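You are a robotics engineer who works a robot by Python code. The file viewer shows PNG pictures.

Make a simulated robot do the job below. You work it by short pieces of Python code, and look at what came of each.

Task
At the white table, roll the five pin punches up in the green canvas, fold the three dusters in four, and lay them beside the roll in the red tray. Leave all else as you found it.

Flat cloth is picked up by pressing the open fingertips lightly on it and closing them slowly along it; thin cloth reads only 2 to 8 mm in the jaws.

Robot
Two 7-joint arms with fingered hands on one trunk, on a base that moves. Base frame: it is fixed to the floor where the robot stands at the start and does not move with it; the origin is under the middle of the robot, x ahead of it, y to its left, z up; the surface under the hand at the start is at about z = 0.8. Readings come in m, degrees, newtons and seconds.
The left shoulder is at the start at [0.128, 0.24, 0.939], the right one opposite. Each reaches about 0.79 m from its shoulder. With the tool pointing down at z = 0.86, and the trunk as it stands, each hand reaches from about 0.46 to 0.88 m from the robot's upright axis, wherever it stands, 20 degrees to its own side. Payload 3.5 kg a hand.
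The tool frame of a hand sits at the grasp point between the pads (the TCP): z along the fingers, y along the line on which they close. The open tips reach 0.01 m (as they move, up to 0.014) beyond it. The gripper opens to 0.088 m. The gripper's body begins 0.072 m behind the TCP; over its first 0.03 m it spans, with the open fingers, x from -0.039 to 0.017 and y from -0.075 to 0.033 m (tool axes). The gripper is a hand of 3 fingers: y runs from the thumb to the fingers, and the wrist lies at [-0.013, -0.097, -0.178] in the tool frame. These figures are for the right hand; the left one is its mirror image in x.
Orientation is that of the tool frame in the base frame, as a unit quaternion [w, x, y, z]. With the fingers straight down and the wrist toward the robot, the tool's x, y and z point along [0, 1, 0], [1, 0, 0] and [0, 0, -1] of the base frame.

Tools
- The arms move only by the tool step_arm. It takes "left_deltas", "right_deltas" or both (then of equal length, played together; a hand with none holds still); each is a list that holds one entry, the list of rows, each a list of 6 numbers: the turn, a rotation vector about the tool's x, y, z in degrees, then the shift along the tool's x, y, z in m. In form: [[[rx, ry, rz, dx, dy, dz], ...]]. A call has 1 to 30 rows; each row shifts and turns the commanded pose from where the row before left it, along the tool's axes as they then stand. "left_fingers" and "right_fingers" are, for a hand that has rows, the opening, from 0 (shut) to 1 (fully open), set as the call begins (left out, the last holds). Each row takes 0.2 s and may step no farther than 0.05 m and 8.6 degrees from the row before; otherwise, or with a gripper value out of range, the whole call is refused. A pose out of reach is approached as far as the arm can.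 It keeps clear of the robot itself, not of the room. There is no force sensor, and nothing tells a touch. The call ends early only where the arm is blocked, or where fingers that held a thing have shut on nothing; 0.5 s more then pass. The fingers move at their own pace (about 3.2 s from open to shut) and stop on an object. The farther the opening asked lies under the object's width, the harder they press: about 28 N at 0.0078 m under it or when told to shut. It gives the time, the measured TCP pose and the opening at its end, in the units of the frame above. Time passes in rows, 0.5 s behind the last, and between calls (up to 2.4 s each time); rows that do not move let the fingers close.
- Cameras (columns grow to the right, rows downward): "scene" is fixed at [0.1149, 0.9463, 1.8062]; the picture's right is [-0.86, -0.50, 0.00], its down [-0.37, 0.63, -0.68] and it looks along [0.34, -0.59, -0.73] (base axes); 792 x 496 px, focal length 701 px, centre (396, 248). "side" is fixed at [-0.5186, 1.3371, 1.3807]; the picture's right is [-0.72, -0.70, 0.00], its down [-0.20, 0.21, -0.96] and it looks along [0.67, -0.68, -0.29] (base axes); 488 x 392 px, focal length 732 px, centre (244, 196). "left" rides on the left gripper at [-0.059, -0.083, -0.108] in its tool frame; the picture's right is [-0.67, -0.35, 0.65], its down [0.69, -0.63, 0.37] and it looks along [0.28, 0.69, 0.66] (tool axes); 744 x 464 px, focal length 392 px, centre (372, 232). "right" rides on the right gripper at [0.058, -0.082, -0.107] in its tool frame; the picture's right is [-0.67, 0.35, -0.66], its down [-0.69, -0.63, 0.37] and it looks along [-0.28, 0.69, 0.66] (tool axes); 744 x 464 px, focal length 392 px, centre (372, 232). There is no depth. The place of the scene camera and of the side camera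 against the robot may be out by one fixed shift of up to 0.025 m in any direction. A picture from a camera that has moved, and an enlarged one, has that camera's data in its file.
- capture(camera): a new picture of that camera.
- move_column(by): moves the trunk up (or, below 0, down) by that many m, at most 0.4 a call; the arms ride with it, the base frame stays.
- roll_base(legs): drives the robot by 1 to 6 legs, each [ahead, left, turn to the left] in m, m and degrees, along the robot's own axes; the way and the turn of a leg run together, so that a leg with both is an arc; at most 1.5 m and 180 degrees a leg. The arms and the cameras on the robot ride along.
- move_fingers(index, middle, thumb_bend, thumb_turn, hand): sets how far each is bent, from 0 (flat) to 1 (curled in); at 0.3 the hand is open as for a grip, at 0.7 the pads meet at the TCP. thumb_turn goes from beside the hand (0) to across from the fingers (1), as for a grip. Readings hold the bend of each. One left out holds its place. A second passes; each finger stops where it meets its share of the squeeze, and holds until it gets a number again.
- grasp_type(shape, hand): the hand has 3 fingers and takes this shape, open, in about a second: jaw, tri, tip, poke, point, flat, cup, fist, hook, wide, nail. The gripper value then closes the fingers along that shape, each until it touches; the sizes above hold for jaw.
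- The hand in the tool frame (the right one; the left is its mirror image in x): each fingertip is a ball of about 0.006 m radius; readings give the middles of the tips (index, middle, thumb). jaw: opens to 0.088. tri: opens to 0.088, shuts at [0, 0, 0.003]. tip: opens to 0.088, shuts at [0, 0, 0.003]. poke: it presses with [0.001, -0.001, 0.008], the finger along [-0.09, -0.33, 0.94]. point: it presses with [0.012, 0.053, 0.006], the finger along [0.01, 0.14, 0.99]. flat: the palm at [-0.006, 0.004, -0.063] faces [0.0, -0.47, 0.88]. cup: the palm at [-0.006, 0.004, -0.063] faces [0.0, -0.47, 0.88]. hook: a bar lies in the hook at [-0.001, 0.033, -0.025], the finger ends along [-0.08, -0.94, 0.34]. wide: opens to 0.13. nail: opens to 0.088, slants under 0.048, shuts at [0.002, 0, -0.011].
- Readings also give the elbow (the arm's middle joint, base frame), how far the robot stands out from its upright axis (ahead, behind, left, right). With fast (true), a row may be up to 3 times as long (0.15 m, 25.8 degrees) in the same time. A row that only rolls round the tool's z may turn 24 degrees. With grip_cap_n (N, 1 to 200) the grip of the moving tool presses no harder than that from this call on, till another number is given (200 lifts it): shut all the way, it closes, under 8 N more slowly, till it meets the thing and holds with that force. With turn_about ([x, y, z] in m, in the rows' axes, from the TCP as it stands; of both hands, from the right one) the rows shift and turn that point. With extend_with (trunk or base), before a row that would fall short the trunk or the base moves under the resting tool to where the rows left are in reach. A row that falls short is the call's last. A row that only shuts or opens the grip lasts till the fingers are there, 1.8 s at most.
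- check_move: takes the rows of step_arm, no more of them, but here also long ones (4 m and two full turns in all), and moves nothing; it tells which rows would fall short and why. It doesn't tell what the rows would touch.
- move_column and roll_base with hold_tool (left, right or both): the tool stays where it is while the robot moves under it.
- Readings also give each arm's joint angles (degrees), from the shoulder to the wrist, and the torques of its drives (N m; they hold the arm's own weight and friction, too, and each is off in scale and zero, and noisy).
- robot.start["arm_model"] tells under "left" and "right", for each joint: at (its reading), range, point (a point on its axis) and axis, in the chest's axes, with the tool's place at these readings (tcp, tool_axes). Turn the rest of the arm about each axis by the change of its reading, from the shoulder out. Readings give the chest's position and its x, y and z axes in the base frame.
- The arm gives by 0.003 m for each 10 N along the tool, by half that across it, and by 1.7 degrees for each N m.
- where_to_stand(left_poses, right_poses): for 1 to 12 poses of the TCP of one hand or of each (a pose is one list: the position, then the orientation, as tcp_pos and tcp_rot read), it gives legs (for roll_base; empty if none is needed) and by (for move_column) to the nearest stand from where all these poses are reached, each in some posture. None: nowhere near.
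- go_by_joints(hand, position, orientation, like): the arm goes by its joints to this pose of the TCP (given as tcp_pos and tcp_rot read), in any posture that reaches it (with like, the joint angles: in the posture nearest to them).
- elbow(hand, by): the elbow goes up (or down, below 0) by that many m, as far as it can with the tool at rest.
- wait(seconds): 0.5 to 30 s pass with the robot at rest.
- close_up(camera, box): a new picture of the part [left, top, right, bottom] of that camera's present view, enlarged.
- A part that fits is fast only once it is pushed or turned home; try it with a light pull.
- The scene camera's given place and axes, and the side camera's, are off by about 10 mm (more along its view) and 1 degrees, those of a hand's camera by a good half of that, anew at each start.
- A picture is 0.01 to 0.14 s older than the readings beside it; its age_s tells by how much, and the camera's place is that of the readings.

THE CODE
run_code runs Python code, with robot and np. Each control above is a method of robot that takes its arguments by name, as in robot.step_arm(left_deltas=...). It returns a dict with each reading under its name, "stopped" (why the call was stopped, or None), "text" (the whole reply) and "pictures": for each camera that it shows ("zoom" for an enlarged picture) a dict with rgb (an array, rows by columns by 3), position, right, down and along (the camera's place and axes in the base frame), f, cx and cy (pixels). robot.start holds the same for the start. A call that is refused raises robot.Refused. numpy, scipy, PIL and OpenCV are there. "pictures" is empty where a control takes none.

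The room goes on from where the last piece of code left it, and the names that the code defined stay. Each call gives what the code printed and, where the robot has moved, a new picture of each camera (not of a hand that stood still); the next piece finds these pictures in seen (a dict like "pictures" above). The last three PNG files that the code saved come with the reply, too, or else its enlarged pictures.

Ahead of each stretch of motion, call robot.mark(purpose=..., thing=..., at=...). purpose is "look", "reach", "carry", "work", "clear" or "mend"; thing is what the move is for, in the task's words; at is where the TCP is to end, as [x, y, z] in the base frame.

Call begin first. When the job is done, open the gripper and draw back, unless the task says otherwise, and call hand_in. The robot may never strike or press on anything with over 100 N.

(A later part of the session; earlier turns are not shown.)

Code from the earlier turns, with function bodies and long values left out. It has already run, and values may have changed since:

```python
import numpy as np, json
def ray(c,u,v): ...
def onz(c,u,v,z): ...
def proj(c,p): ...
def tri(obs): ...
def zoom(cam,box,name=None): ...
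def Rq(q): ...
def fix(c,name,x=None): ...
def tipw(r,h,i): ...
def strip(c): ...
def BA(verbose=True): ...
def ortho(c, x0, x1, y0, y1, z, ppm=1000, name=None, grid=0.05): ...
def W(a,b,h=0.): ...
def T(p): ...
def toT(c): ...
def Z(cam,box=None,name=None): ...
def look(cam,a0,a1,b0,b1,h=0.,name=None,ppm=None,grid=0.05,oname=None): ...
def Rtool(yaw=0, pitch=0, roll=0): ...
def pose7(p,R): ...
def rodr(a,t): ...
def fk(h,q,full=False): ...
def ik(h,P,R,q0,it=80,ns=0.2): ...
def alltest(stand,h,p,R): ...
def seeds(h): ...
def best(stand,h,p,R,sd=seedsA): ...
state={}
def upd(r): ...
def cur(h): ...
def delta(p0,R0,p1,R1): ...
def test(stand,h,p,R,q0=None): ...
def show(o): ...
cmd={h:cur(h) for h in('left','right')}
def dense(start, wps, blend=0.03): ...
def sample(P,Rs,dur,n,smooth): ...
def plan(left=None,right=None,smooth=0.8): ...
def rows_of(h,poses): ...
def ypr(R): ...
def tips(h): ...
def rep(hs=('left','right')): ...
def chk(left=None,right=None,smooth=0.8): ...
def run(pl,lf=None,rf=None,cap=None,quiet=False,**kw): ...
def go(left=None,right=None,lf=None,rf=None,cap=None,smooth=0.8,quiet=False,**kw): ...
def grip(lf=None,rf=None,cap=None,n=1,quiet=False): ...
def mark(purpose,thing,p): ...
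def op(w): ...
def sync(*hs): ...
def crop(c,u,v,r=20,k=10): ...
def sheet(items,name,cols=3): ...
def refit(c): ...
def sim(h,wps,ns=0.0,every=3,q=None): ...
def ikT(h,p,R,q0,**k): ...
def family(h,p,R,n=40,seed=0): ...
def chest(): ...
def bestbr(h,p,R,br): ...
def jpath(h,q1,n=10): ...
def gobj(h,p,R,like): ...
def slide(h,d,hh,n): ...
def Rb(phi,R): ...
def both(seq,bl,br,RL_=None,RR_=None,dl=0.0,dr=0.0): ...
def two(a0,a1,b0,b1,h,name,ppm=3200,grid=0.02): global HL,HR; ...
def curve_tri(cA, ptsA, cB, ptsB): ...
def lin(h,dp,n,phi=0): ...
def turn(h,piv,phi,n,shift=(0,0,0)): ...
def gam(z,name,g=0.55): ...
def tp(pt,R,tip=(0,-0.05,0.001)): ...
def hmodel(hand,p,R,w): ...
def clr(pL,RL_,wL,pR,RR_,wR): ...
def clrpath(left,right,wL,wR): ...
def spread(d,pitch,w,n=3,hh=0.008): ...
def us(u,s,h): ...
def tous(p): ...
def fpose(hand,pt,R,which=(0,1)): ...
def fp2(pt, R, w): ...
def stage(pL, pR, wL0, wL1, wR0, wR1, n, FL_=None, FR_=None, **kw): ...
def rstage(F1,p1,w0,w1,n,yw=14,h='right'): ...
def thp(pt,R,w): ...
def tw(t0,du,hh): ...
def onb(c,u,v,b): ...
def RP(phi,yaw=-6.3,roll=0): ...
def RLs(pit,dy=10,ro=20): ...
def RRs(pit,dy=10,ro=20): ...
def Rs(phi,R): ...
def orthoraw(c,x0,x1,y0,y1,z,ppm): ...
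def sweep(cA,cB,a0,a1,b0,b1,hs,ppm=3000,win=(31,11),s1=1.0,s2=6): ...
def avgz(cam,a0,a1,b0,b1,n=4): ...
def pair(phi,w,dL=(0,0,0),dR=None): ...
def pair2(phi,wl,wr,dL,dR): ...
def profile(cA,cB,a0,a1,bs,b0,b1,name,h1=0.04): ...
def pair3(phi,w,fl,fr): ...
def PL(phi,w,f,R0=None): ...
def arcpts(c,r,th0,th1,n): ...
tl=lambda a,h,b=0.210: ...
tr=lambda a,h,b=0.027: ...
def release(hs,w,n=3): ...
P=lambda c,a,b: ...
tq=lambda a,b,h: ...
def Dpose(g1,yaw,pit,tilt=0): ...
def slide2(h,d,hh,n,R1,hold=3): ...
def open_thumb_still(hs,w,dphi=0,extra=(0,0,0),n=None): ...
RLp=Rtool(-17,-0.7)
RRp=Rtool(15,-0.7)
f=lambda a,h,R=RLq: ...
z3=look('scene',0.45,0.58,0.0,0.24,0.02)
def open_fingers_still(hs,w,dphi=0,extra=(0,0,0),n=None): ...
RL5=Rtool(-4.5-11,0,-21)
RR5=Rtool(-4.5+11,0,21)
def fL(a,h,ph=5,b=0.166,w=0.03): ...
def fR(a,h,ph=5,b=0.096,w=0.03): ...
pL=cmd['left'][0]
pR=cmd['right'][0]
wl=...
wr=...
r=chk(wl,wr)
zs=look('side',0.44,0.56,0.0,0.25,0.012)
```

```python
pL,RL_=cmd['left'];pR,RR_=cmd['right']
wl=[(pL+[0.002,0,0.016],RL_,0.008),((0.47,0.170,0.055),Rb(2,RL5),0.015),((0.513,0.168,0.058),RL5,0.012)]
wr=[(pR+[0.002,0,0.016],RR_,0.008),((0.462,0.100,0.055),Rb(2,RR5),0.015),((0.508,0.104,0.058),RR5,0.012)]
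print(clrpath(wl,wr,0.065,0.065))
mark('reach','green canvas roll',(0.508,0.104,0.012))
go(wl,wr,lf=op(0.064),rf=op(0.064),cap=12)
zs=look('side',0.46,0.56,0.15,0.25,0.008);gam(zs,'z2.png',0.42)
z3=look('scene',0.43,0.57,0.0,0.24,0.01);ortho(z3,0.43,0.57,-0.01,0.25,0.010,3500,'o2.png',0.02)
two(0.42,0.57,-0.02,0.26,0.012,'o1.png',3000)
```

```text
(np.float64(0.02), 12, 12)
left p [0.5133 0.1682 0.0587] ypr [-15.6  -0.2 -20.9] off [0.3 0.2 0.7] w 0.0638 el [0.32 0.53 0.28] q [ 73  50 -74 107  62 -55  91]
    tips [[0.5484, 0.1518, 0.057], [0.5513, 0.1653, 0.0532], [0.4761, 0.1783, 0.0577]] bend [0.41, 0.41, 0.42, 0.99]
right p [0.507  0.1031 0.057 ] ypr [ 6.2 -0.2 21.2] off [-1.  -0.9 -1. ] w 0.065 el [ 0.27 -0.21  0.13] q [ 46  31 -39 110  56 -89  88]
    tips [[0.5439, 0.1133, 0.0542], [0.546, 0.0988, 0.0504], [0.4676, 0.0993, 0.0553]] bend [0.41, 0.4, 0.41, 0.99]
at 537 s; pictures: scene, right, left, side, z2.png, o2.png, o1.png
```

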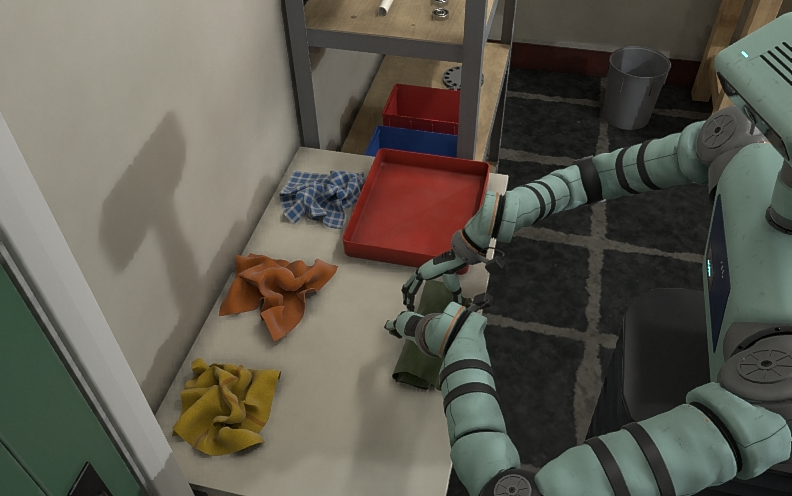

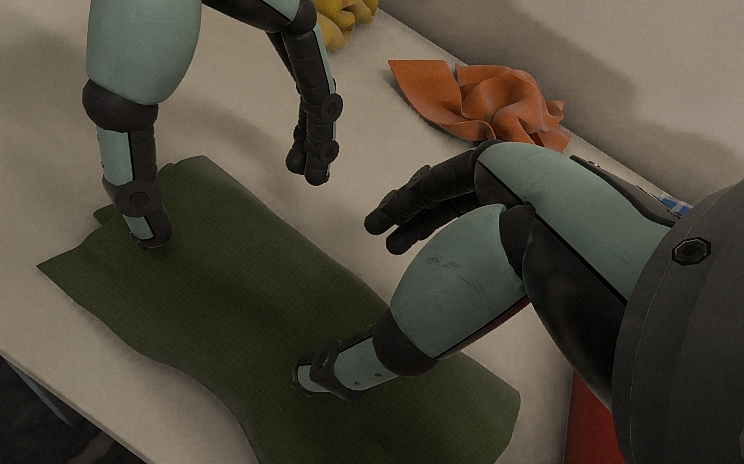

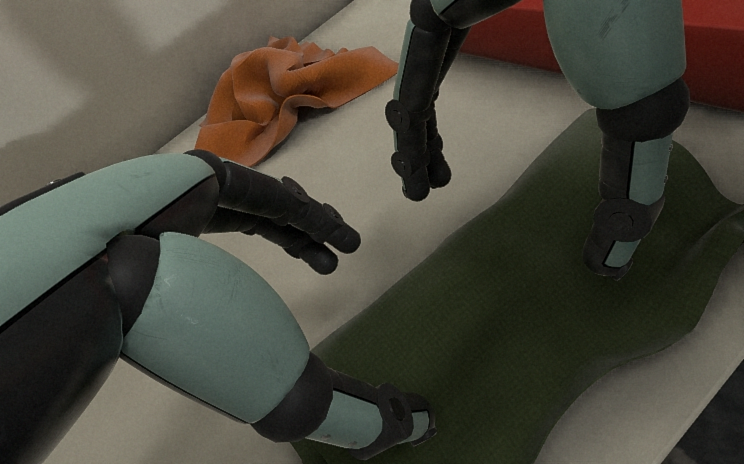

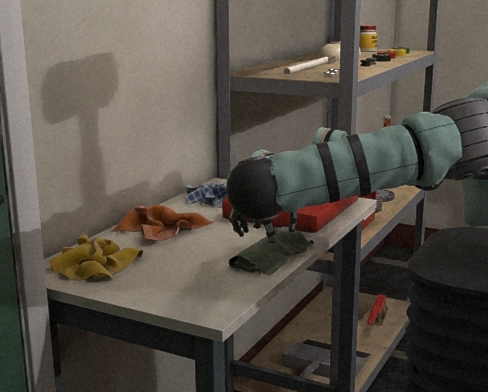

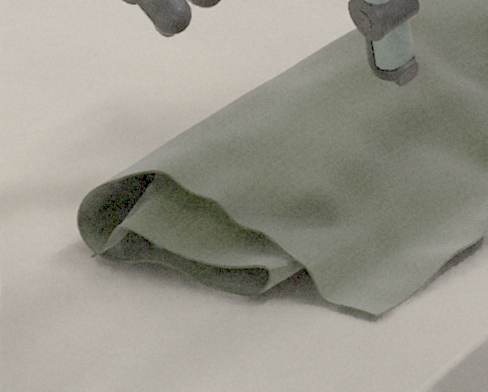

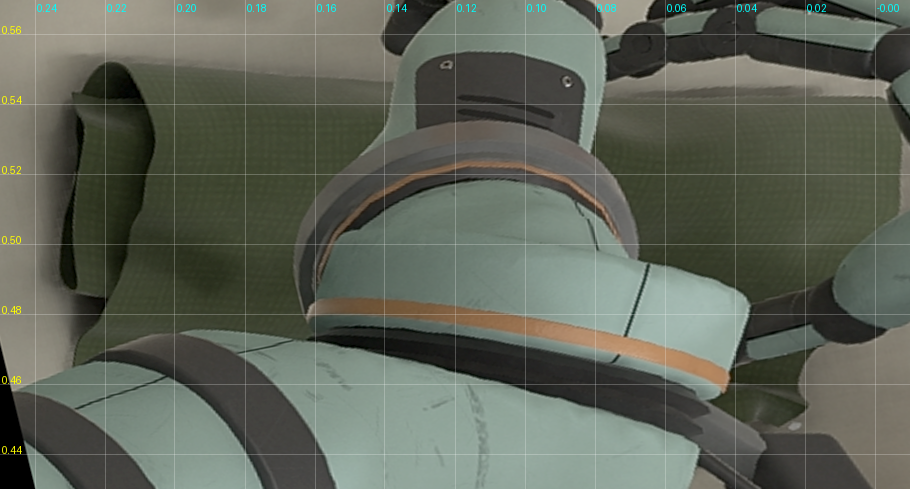

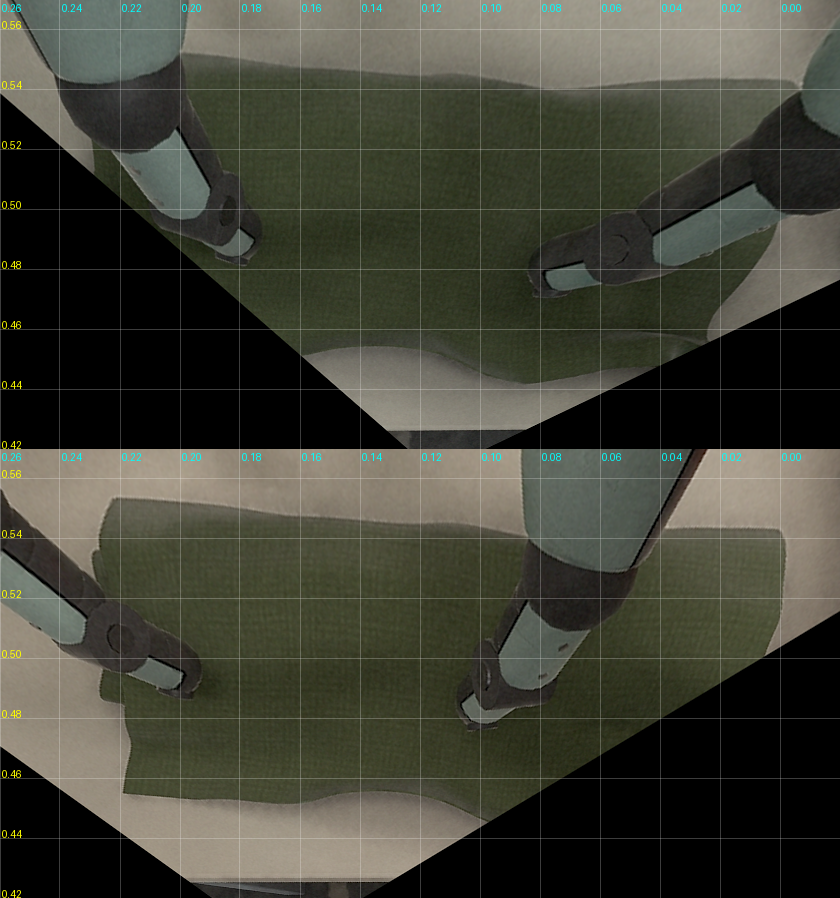

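```python
cA=avgz('left',0.45,0.55,0.11,0.165);cB=avgz('right',0.45,0.55,0.11,0.165)
profile(cA,cB,0.445,0.56,(0.145,0.128),0.11,0.165,'o1.png',h1=0.042)
zs=look('side',0.45,0.56,0.02,0.24,0.012);gam(zs,'z2.png',0.45)
```

```text
at 537 s; pictures: o1.png, z2.png
```

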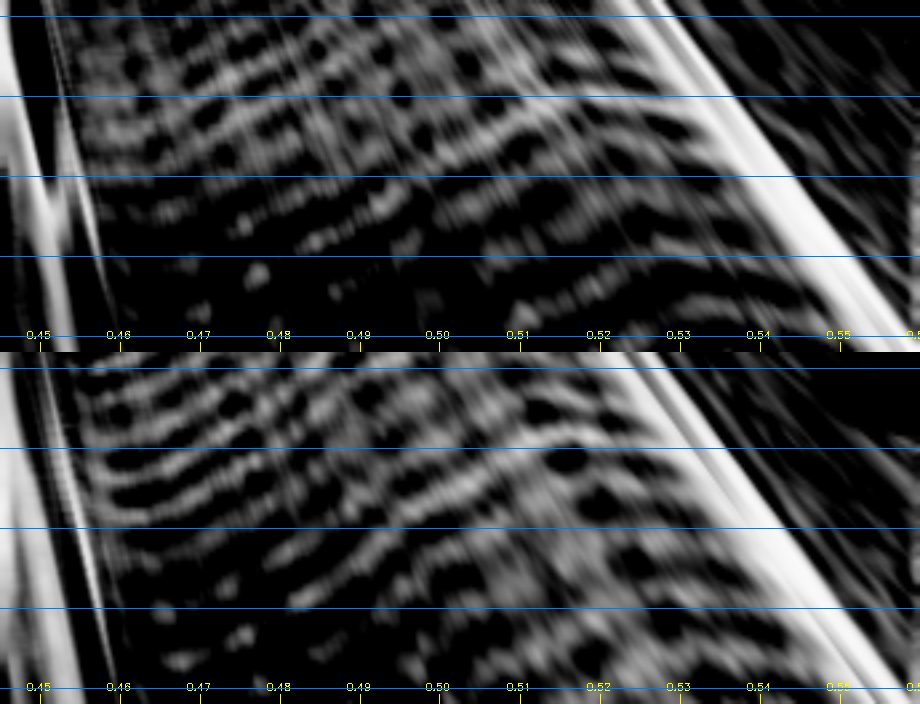

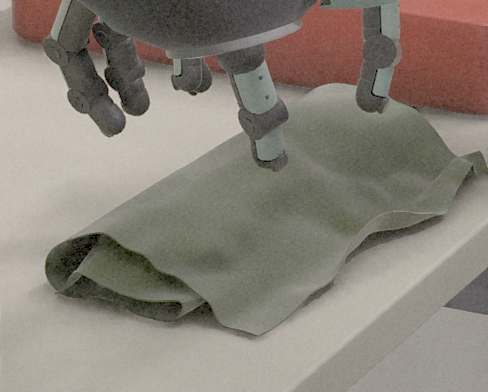

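```python
RG=Rtool(-4.5,1.8)
wl=[((0.52,0.23,0.065),Rtool(-35,0,-12),0.018),((0.515,0.305,0.05),Rtool(-68),0.018)]
wr=[((0.513,0.112,0.055),Rtool(2,1,12),0.008),((0.5175,0.1255,0.042),RG,0.006)]
print(clrpath(wl,wr,0.06,0.066));sim('left',wl,every=4)
mark('reach','green canvas roll',(0.518,0.125,0.009))
go(wl,wr,lf=op(0.03),rf=op(0.067),cap=16,quiet=True)
go(right=[((0.5180,0.1255,0.0092),RG,0.006)])
rep(['left'])
zl=look('left',0.45,0.57,0.10,0.235,0.0);gam(zl,'z1.png',0.5)
zs=look('side',0.45,0.56,0.05,0.24,0.008);gam(zs,'z2.png',0.45)
```

```text
(np.float64(0.024), 12, 12)
0 [0.51 0.17 0.06] err 0.000 m 38 [ 73  51 -75 106  63 -53  88] el [0.32 0.53 0.28] wr [0.44 0.27 0.22]
4 [0.52 0.23 0.06] err 0.000 m 41 [ 78  60 -81 103  84 -41  44] el [0.31 0.56 0.32] wr [0.47 0.33 0.23]
8 [0.52 0.29 0.05] err 0.000 m 46 [ 74  64 -78  98 109 -43  -7] el [0.29 0.58 0.32] wr [0.49 0.39 0.23]
10 [0.52 0.3  0.05] err 0.000 m 47 [ 72  65 -76  97 115 -46 -19] el [0.29 0.58 0.31] wr [0.49 0.4  0.23]
right p [0.5173 0.125  0.0095] ypr [-4.4  1.5  0. ] off [-0.7 -0.5  0.3] w 0.0669 el [ 0.29 -0.14  0.13] q [  53   18  -51   96   46 -112  105]
    tips [[0.5557, 0.1269, 0.0062], [0.5548, 0.1118, 0.0076], [0.4768, 0.1284, 0.0065]] bend [0.4, 0.39, 0.4, 0.99]
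left p [0.5149 0.3053 0.0508] ypr [-68.1   0.1   0.1] off [-0.1  0.3  0.8] w 0.0312 el [0.28 0.59 0.31] q [ 72  66 -75  98 114 -46 -18]
    tips [[0.5189, 0.2839, 0.0481], [0.5312, 0.2892, 0.0475], [0.5074, 0.3249, 0.0489]] bend [0.57, 0.57, 0.55, 1.0]
at 542 s; pictures: scene, right, left, side, z1.png, z2.png
```

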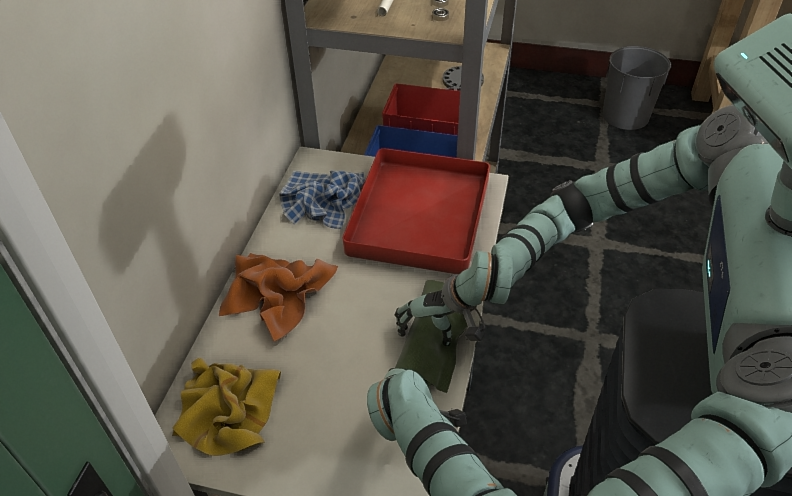

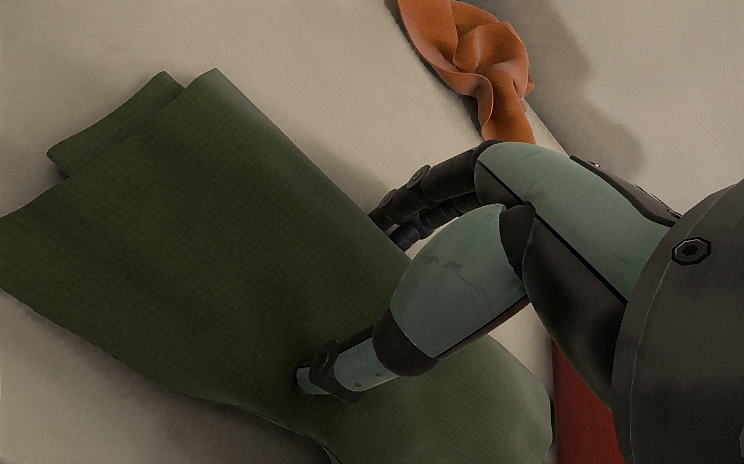

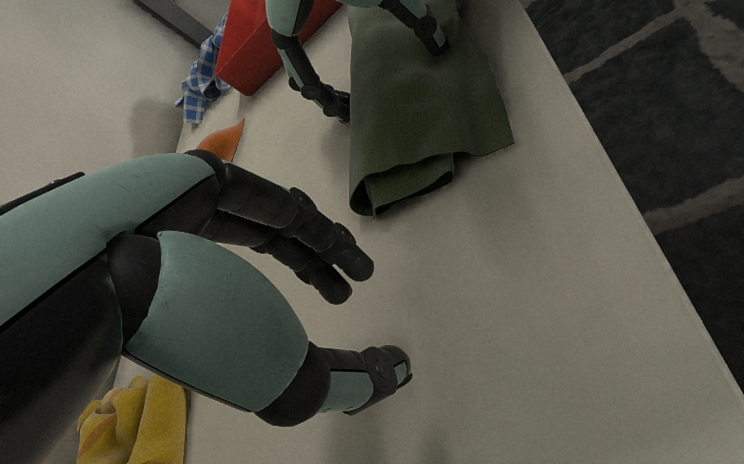

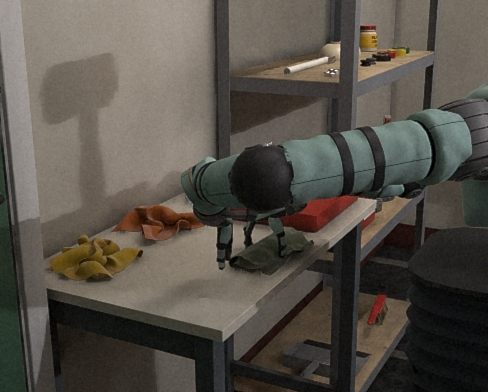

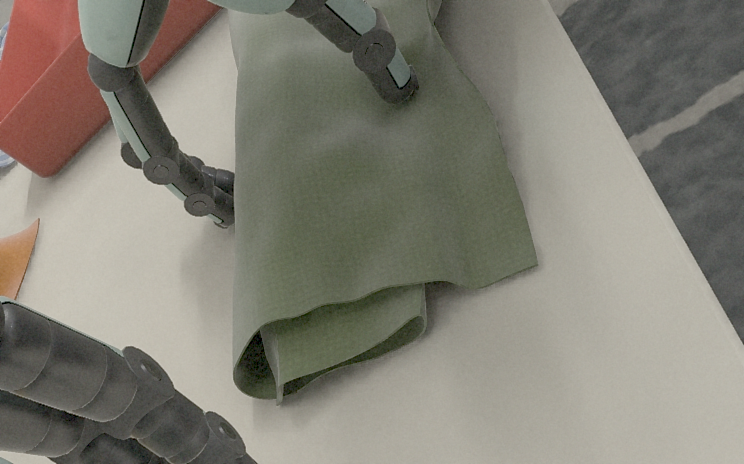

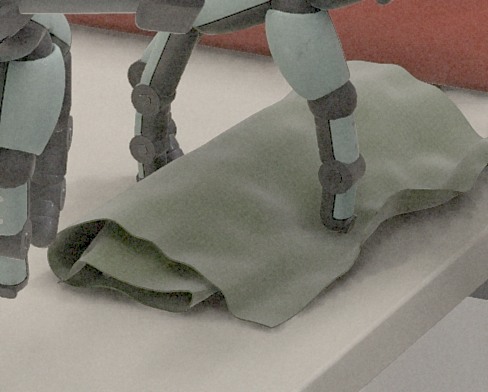

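```python
pg=np.array([0.5185,0.1258,0.0080])
run({'right':[(pg,RG)]*8},rf=0,cap=16)
zl=look('left',0.45,0.57,0.10,0.235,0.0);gam(zl,'z1.png',0.5)
zs=look('side',0.45,0.56,0.05,0.24,0.008);gam(zs,'z2.png',0.45)
```

```text
right p [0.518  0.1248 0.0094] ypr [-4.4  1.5  0.2] off [-0.5 -1.   1.4] w 0.0399 el [ 0.29 -0.14  0.13] q [  53   18  -51   96   46 -112  105]
    tips [[0.5395, 0.1276, 0.0062], [0.5384, 0.113, 0.0057], [0.4827, 0.1284, 0.0066]] bend [0.56, 0.56, 0.48, 1.0]
at 546 s; pictures: scene, right, side, z1.png, z2.png
```

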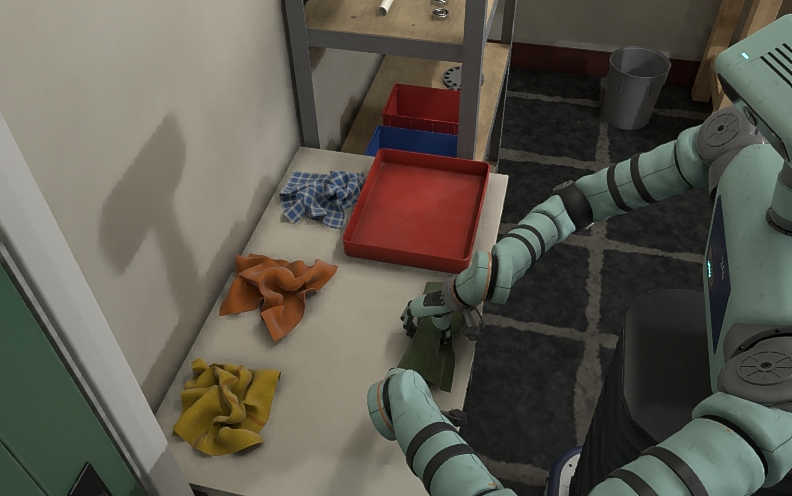

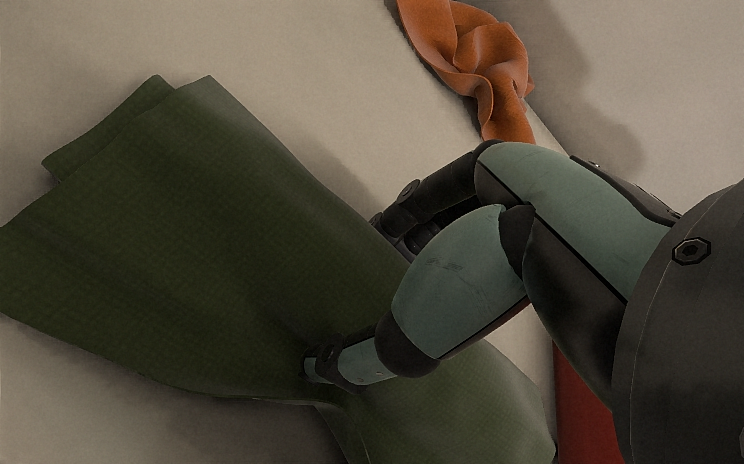

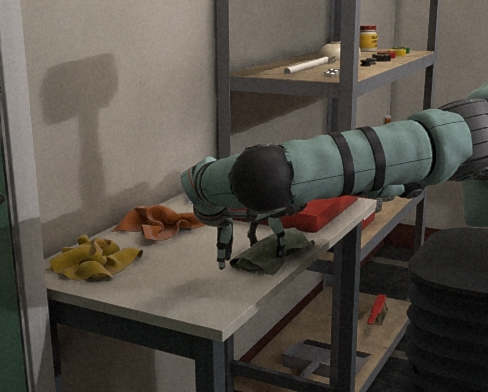

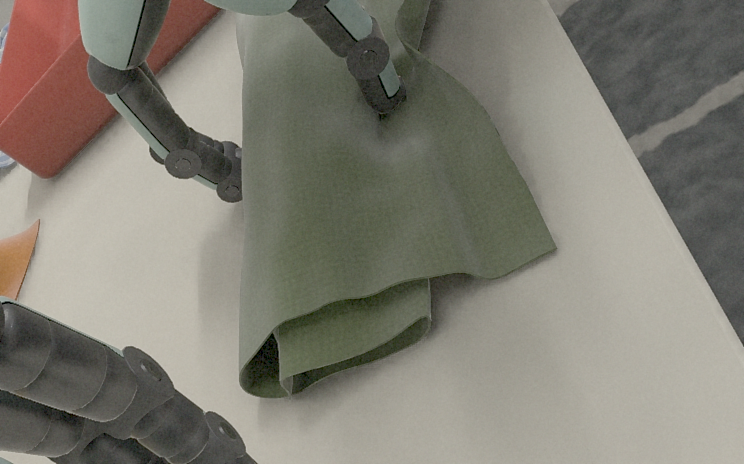

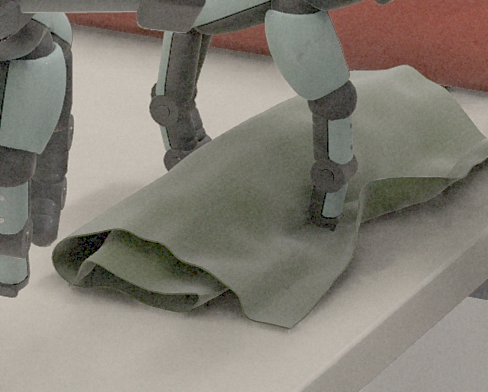

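```python
mark('carry','green canvas roll',(0.525,-0.175,0.02))
try: run({'right':lin('right',(0,0,0.0075),6)})
except RuntimeError as e: print(e)
zl=look('left',0.45,0.57,0.10,0.235,0.0);gam(zl,'z1.png',0.5)
zs=look('side',0.45,0.56,0.02,0.24,0.008);gam(zs,'z2.png',0.45)
```

```text
right p [0.5173 0.1253 0.0153] ypr [-4.4  1.8  0.1] off [-1.2 -0.5 -0.2] w 0.0312 el [ 0.29 -0.14  0.13] q [  53   18  -50   97   47 -113  105]
    tips [[0.5316, 0.1285, 0.0123], [0.531, 0.1142, 0.0119], [0.4847, 0.1275, 0.0122]] bend [0.63, 0.61, 0.51, 1.0]
at 547 s; pictures: scene, right, side, z1.png, z2.png
```

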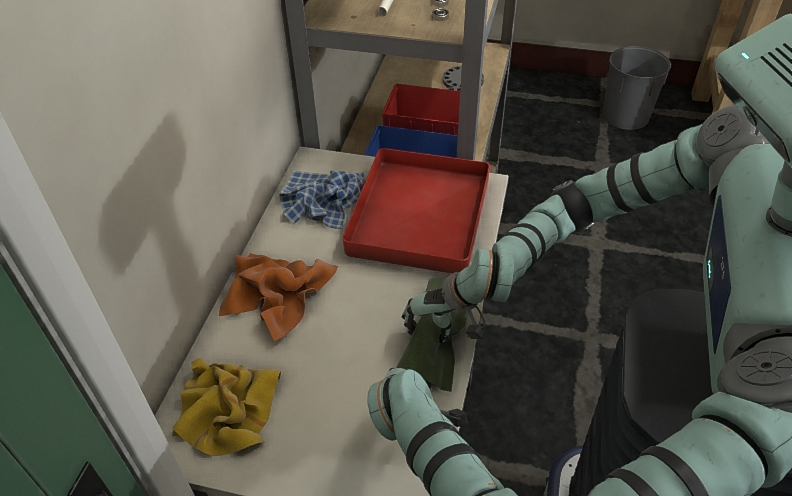

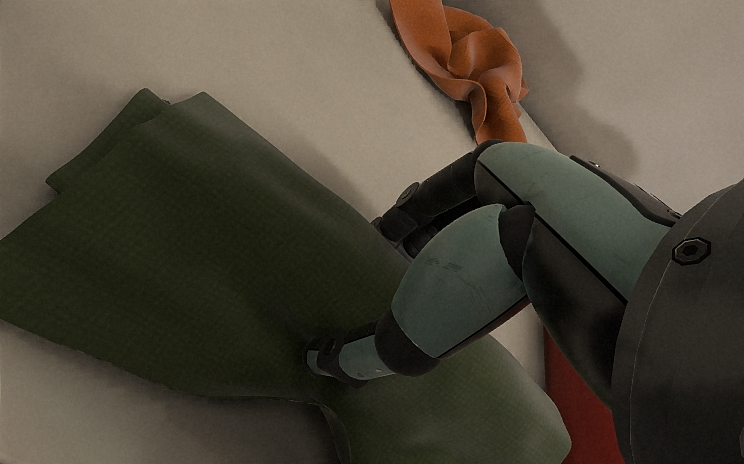

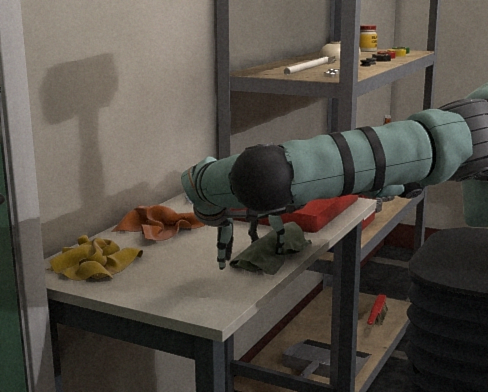

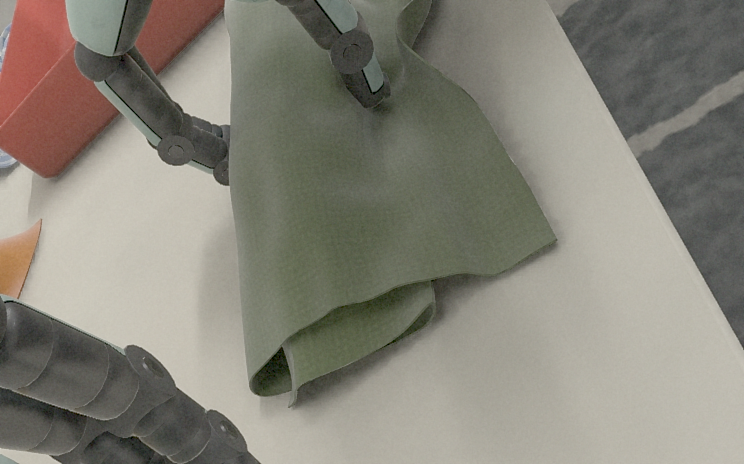

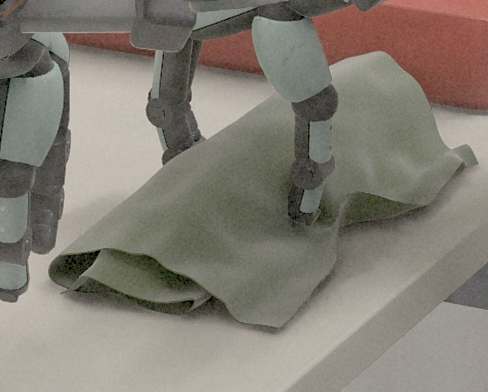

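```python
try: run({'right':lin('right',(0,0,0.007),6)})
except RuntimeError as e: print(e)
zl=look('left',0.45,0.57,0.10,0.235,0.0);gam(zl,'z1.png',0.5)
zs=look('side',0.45,0.56,0.02,0.24,0.008);gam(zs,'z2.png',0.45)
```

```text
right p [0.517  0.1251 0.0215] ypr [-4.4  1.7  0.1] off [-1.5 -0.7 -1. ] w 0.011 el [ 0.3  -0.14  0.14] q [  54   18  -50   98   48 -114  106]
    tips [[0.5242, 0.1256, 0.0199], [0.5235, 0.1153, 0.018], [0.4975, 0.1279, 0.0192]] bend [0.68, 0.69, 0.56, 1.0]
at 550 s; pictures: scene, right, side, z1.png, z2.png
```

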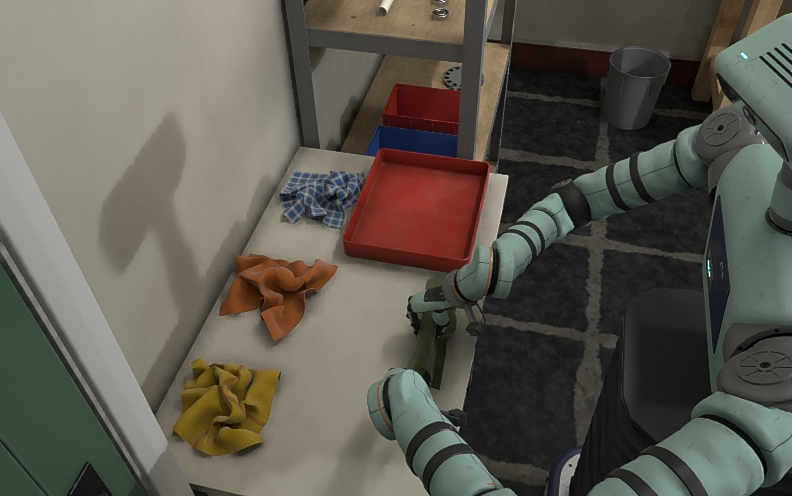

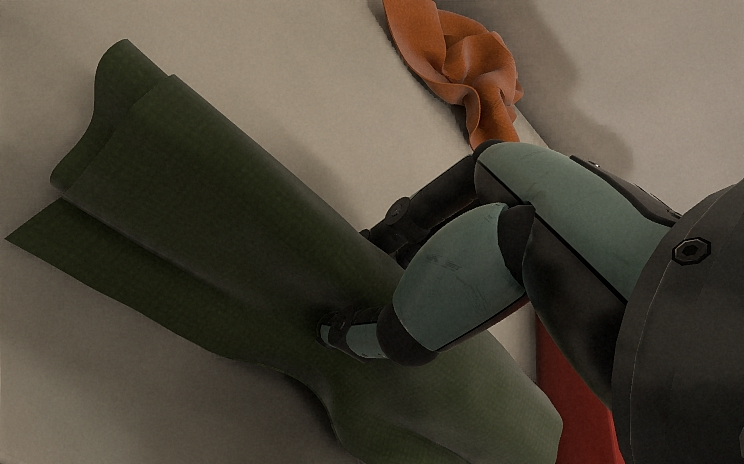

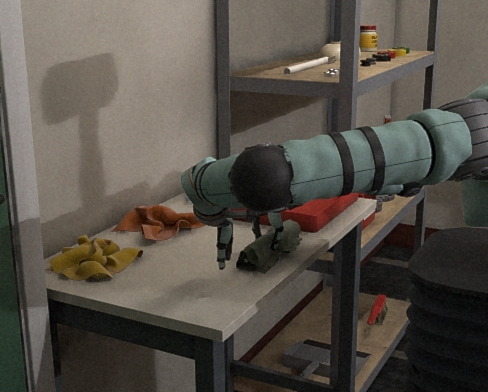

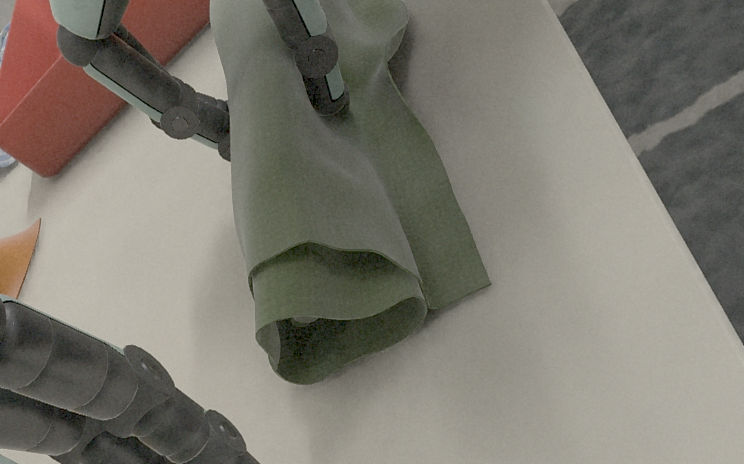

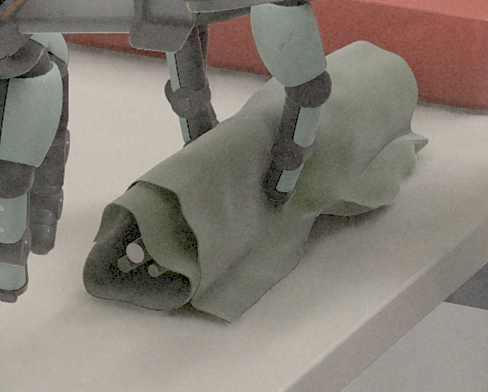

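```python
try: run({'right':lin('right',(0,0,0.014),7)},rf=0,cap=20)
except RuntimeError as e: print(e)
zl=look('left',0.45,0.57,0.10,0.235,0.01);gam(zl,'z1.png',0.5)
zs=look('side',0.45,0.56,0.02,0.24,0.018);gam(zs,'z2.png',0.45)
```

```text
right p [0.5179 0.1248 0.0347] ypr [-4.4  1.7  0.1] off [-0.6 -1.  -1.8] w 0.0053 el [ 0.3  -0.13  0.14] q [  54   18  -49   99   50 -118  106]
    tips [[0.5243, 0.1296, 0.0297], [0.5211, 0.1127, 0.0295], [0.4974, 0.1265, 0.0324]] bend [0.66, 0.7, 0.59, 1.0]
at 552 s; pictures: scene, right, side, z1.png, z2.png
```

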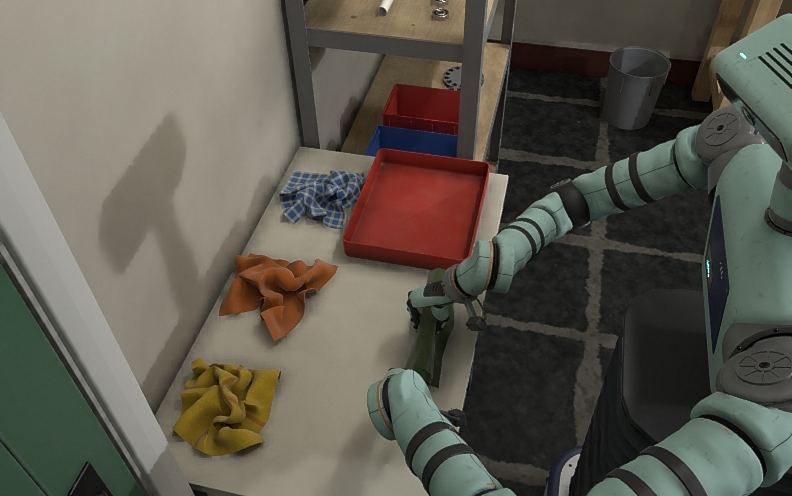

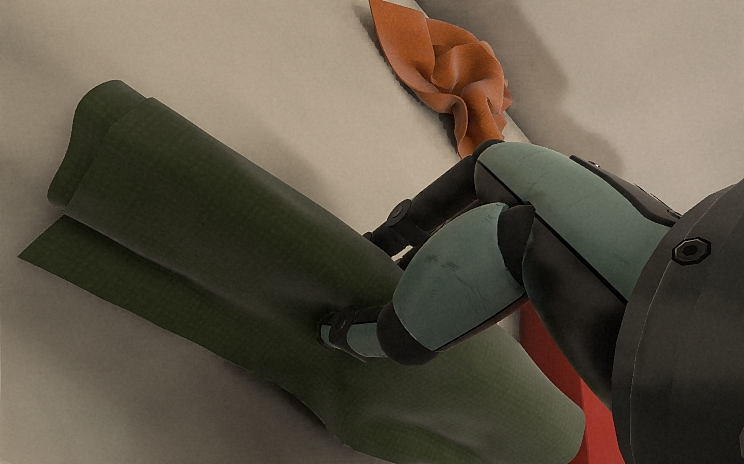

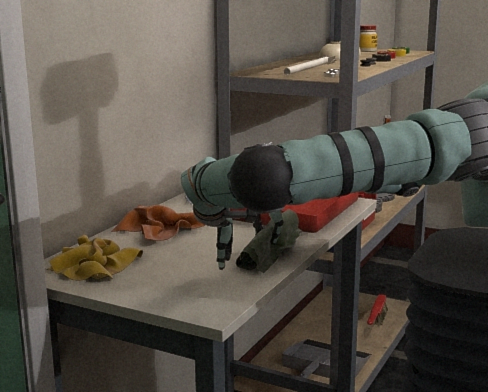

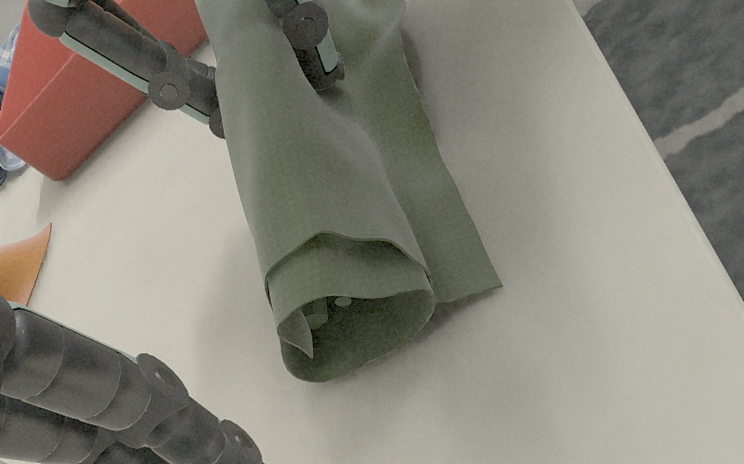

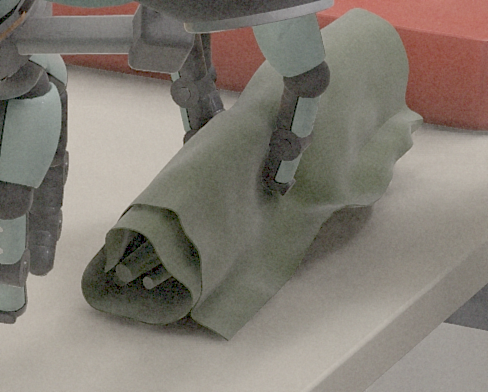

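```python
two(0.44,0.58,0.10,0.26,0.015,'o1.png',3600)
print('pins',tri([(zs,123,272),(zl,316,320)]),tri([(zs,149,283),(zl,343,301)]))
pR,RR_=cmd['right']
for yaw,ro,b in[(-15,-30,0.198),(-20,-30,0.198),(-25,-25,0.198),(-20,-25,0.202),(-15,-35,0.198)]:
    for rr in(0,8):
        print(yaw,ro,b,rr,clr((0.512,b,0.012),Rtool(yaw,0,ro),0.06,pR,Rtool(-4.5,1.8,rr),0.012),clr((0.512,b,0.03),Rtool(yaw,0,ro),0.015,pR,Rtool(-4.5,1.8,rr),0.012))
```

```text
pins (array([0.5225, 0.2092, 0.0155]), array([0.0012, 0.0012])) (array([0.5149, 0.2028, 0.0102]), array([0.0008, 0.0008]))
-15 -30 0.198 0 (np.float64(-0.011), 12, 12) (np.float64(-0.01), 12, 12)
-15 -30 0.198 8 (np.float64(0.006), 12, 12) (np.float64(0.004), 12, 12)
-20 -30 0.198 0 (np.float64(-0.004), 12, 12) (np.float64(-0.004), 12, 12)
-20 -30 0.198 8 (np.float64(0.012), 12, 12) (np.float64(0.01), 12, 12)
-25 -25 0.198 0 (np.float64(-0.007), 12, 12) (np.float64(-0.007), 12, 12)
-25 -25 0.198 8 (np.float64(0.009), 12, 12) (np.float64(0.007), 12, 12)
-20 -25 0.202 0 (np.float64(-0.01), 12, 12) (np.float64(-0.009), 12, 12)
-20 -25 0.202 8 (np.float64(0.006), 12, 12) (np.float64(0.005), 12, 12)
-15 -35 0.198 0 (np.float64(-0.001), 12, 12) (np.float64(-0.0), 12, 12)
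-15 -35 0.198 8 (np.float64(0.016), 12, 12) (np.float64(0.014), 12, 12)
at 552 s; pictures: o1.png
```

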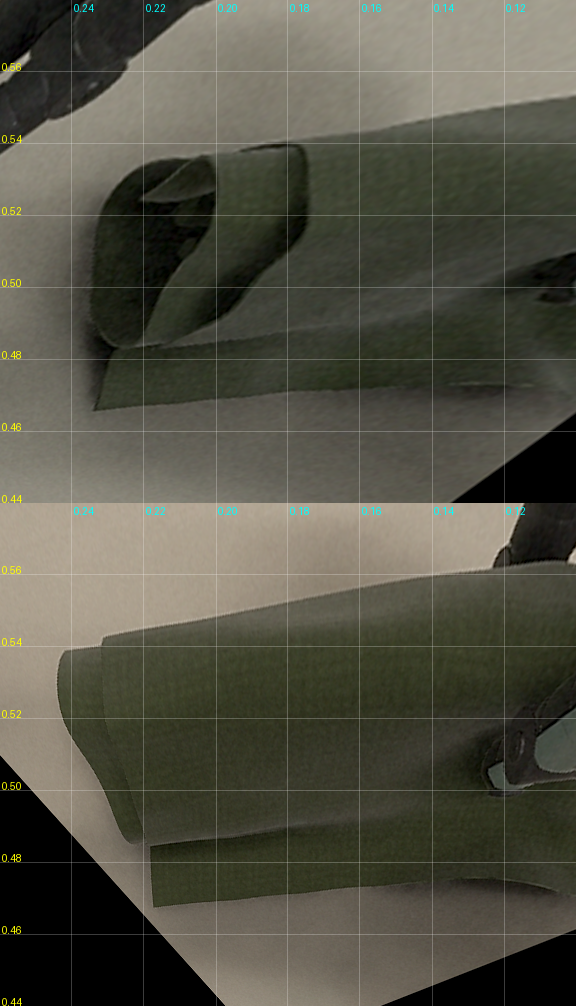

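```python
for yaw,ro,b in[(-15,-40,0.198),(-18,-40,0.198),(-15,-43,0.198),(-18,-43,0.196)]:
    print(yaw,ro,b,clr((0.511,b,0.013),Rtool(yaw,0,ro),0.065,pR,RR_,0.012),clr((0.511,b,0.013),Rtool(yaw,0,ro),0.012,pR,RR_,0.012))
RL6=Rtool(-16,0,-42)
wl=[((0.513,0.275,0.055),Rtool(-42,0,-22),0.015),((0.511,0.238,0.05),Rtool(-20,0,-40),0.012),((0.511,0.212,0.032),RL6,0.008),((0.511,0.197,0.0145),RL6,0.005)]
print(clrpath(wl,None,0.07,0.012));chk(left=wl);sim('left',wl,every=3)
A,ra=hmodel('left',wl[-1][0],RL6,0.07);print(np.round(A[:,2]-ra,3))
```

```text
-15 -40 0.198 (np.float64(0.009), 12, 12) (np.float64(0.009), 12, 12)
-18 -40 0.198 (np.float64(0.013), 12, 12) (np.float64(0.013), 12, 12)
-15 -43 0.198 (np.float64(0.015), 12, 12) (np.float64(0.015), 12, 12)
-18 -43 0.196 (np.float64(0.017), 12, 12) (np.float64(0.017), 12, 12)
(np.float64(0.013), 12, 12)
20 rows: every row is in reach
left fingertips at the last pose, as now bent (base frame): [[0.457, 0.326, 0.816], [0.457, 0.336, 0.807], [0.415, 0.33, 0.813]]
0 [0.51 0.3  0.05] err 0.000 m 47 [ 72  65 -75  97 115 -47 -17] el [0.29 0.58 0.31] wr [0.49 0.4  0.23]
3 [0.51 0.29 0.05] err 0.000 m 46 [ 73  64 -77  96 118 -43  -3] el [0.29 0.58 0.31] wr [0.49 0.4  0.22]
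6 [0.51 0.27 0.05] err 0.000 m 46 [ 72  64 -79  96 118 -34  12] el [0.29 0.58 0.31] wr [0.49 0.4  0.21]
9 [0.51 0.24 0.05] err 0.000 m 44 [ 73  64 -85 100 108 -17  30] el [0.29 0.58 0.3 ] wr [0.47 0.39 0.18]
12 [0.51 0.22 0.04] err 0.000 m 44 [ 78  61 -94 100  82  -7  58] el [0.3  0.56 0.31] wr [0.46 0.37 0.16]
15 [0.51 0.21 0.03] err 0.000 m 45 [ 70  58 -86  99  71 -13  68] el [0.3  0.56 0.28] wr [0.45 0.36 0.15]
18 [0.51 0.2  0.02] err 0.000 m 46 [ 68  56 -84  98  68 -14  70] el [0.3  0.56 0.27] wr [0.45 0.35 0.14]
19 [0.51 0.2  0.01] err 0.000 m 46 [ 68  56 -84  98  68 -14  70] el [0.3  0.56 0.26] wr [0.45 0.35 0.14]
[ 0.004  0.02   0.032  0.045 -0.002  0.012  0.027  0.044  0.039  0.053
  0.076  0.088  0.111  0.106]
at 552 s; pictures: scene, side
```

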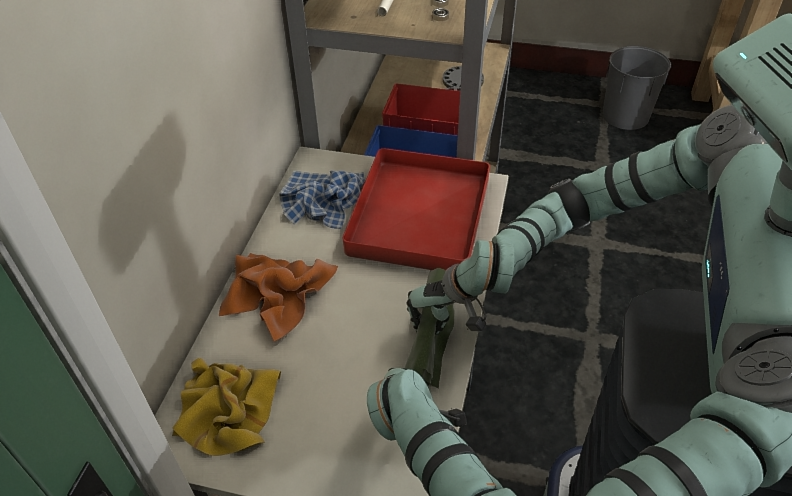

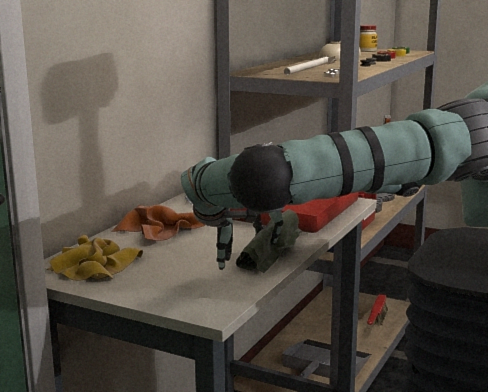

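```python
print(wl)
print(cur('left'), cur('right'))
```

```text
[((0.513, 0.275, 0.055), array([[ 0.6204,  0.7431, -0.2507],
       [ 0.689 , -0.6691, -0.2784],
       [-0.3746,  0.    , -0.9272]]), 0.015), ((0.511, 0.238, 0.05), array([[ 0.262 ,  0.9397, -0.2198],
       [ 0.7198, -0.342 , -0.604 ],
       [-0.6428,  0.    , -0.766 ]]), 0.012), ((0.511, 0.212, 0.032), array([[ 0.2048,  0.9613, -0.1844],
       [ 0.7144, -0.2756, -0.6432],
       [-0.6691,  0.    , -0.7431]]), 0.008), ((0.511, 0.197, 0.0145), array([[ 0.2048,  0.9613, -0.1844],
       [ 0.7144, -0.2756, -0.6432],
       [-0.6691,  0.    , -0.7431]]), 0.005)]
(array([0.5154, 0.3047, 0.0504]), array([[ 0.9281,  0.3724,  0.0021],
       [ 0.3724, -0.9281, -0.0019],
       [ 0.0012,  0.0025, -1.    ]])) (array([0.5179, 0.1248, 0.0347]), array([[ 0.0773,  0.9966,  0.03  ],
       [ 0.997 , -0.0773, -0.0011],
       [ 0.0012,  0.03  , -0.9996]]))
at 552 s; pictures: none, as the robot has not moved
```

```python
from PIL import Image
for c in ['scene','left','right']:
    r=robot.capture(camera=c)
    Image.fromarray(r['pictures'][c]['rgb']).save(f'/tmp/{c}.png')
```

```text
at 552 s; pictures: scene.png, left.png, right.png
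```

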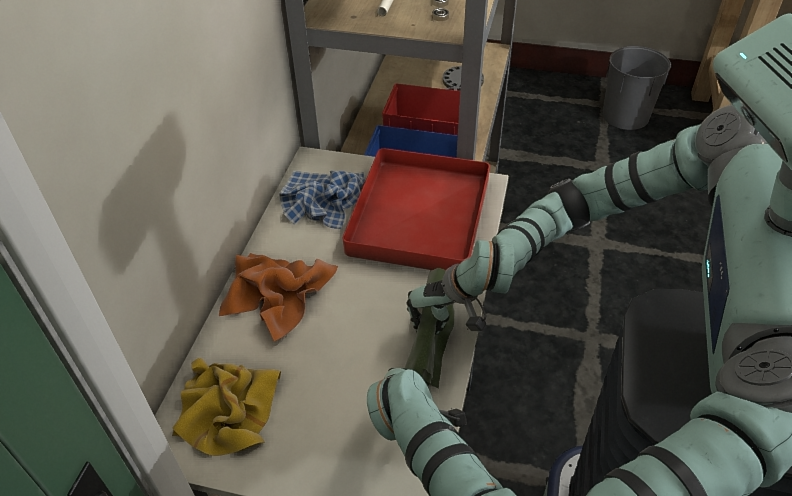

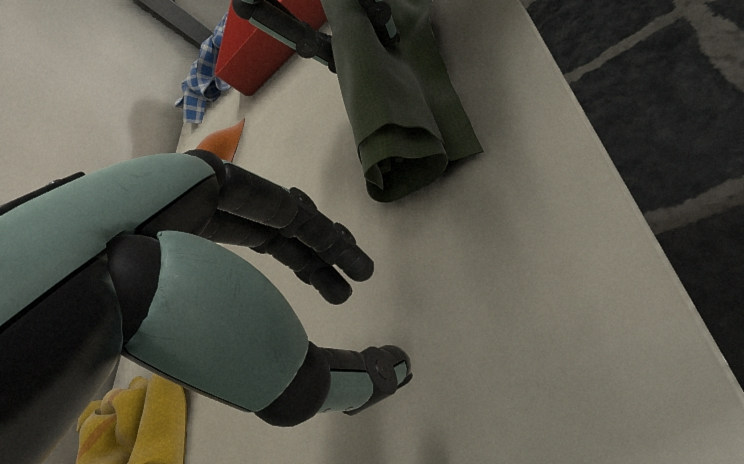

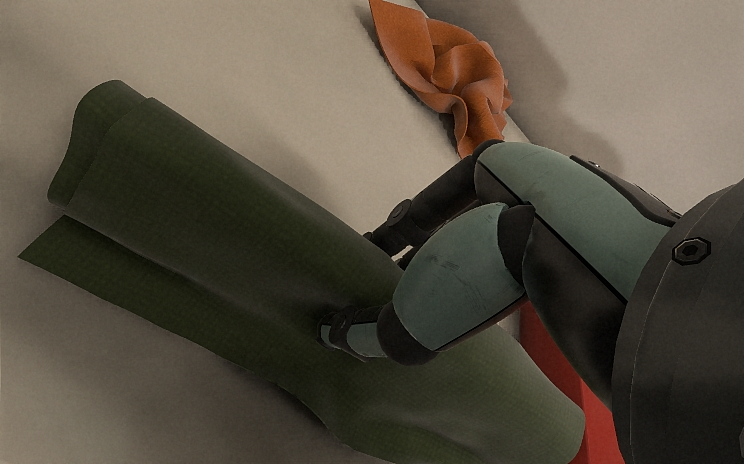

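```python
sim('left',wl,every=2)
chk(left=wl)
print(state['left_joint angles'],state['right_joint angles'])
z=Z('left',[300,60,540,230],'/tmp/z1.png')
z=Z('side',None,'/tmp/side.png')
```

```text
0 [0.51 0.3  0.05] err 0.000 m 47 [ 72  65 -75  97 115 -47 -17] el [0.29 0.58 0.31] wr [0.49 0.4  0.23]
2 [0.51 0.29 0.05] err 0.000 m 47 [ 73  65 -76  96 117 -44  -8] el [0.29 0.58 0.31] wr [0.49 0.4  0.22]
4 [0.51 0.28 0.05] err 0.000 m 45 [ 73  64 -78  95 119 -41   2] el [0.29 0.58 0.31] wr [0.49 0.4  0.22]
6 [0.51 0.27 0.05] err 0.000 m 46 [ 72  64 -79  96 118 -34  12] el [0.29 0.58 0.31] wr [0.49 0.4  0.21]
8 [0.51 0.25 0.05] err 0.000 m 45 [ 72  64 -82  99 112 -23  23] el [0.29 0.58 0.3 ] wr [0.47 0.39 0.19]
10 [0.51 0.23 0.05] err 0.000 m 44 [ 75  63 -89 100 102 -13  37] el [0.29 0.57 0.31] wr [0.46 0.38 0.17]
12 [0.51 0.22 0.04] err 0.000 m 44 [ 78  61 -94 100  82  -7  58] el [0.3  0.56 0.31] wr [0.46 0.37 0.16]
14 [0.51 0.21 0.03] err 0.000 m 44 [ 71  59 -87 100  72 -12  67] el [0.3  0.56 0.28] wr [0.45 0.36 0.15]
16 [0.51 0.2  0.02] err 0.000 m 45 [ 70  58 -85  99  70 -13  69] el [0.3  0.56 0.27] wr [0.45 0.35 0.15]
18 [0.51 0.2  0.02] err 0.000 m 46 [ 68  56 -84  98  68 -14  70] el [0.3  0.56 0.27] wr [0.45 0.35 0.14]
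19 [0.51 0.2  0.01] err 0.000 m 46 [ 68  56 -84  98  68 -14  70] el [0.3  0.56 0.26] wr [0.45 0.35 0.14]
20 rows: every row is in reach
left fingertips at the last pose, as now bent (base frame): [[0.457, 0.326, 0.816], [0.457, 0.336, 0.807], [0.415, 0.33, 0.813]]
[72.3, 65.9, -75.3, 98.5, 113.5, -46.5, -17.6] [53.9, 17.8, -48.6, 99.1, 49.9, -117.5, 106.2]
at 552 s; pictures: scene, side, z1.png, side.png
```

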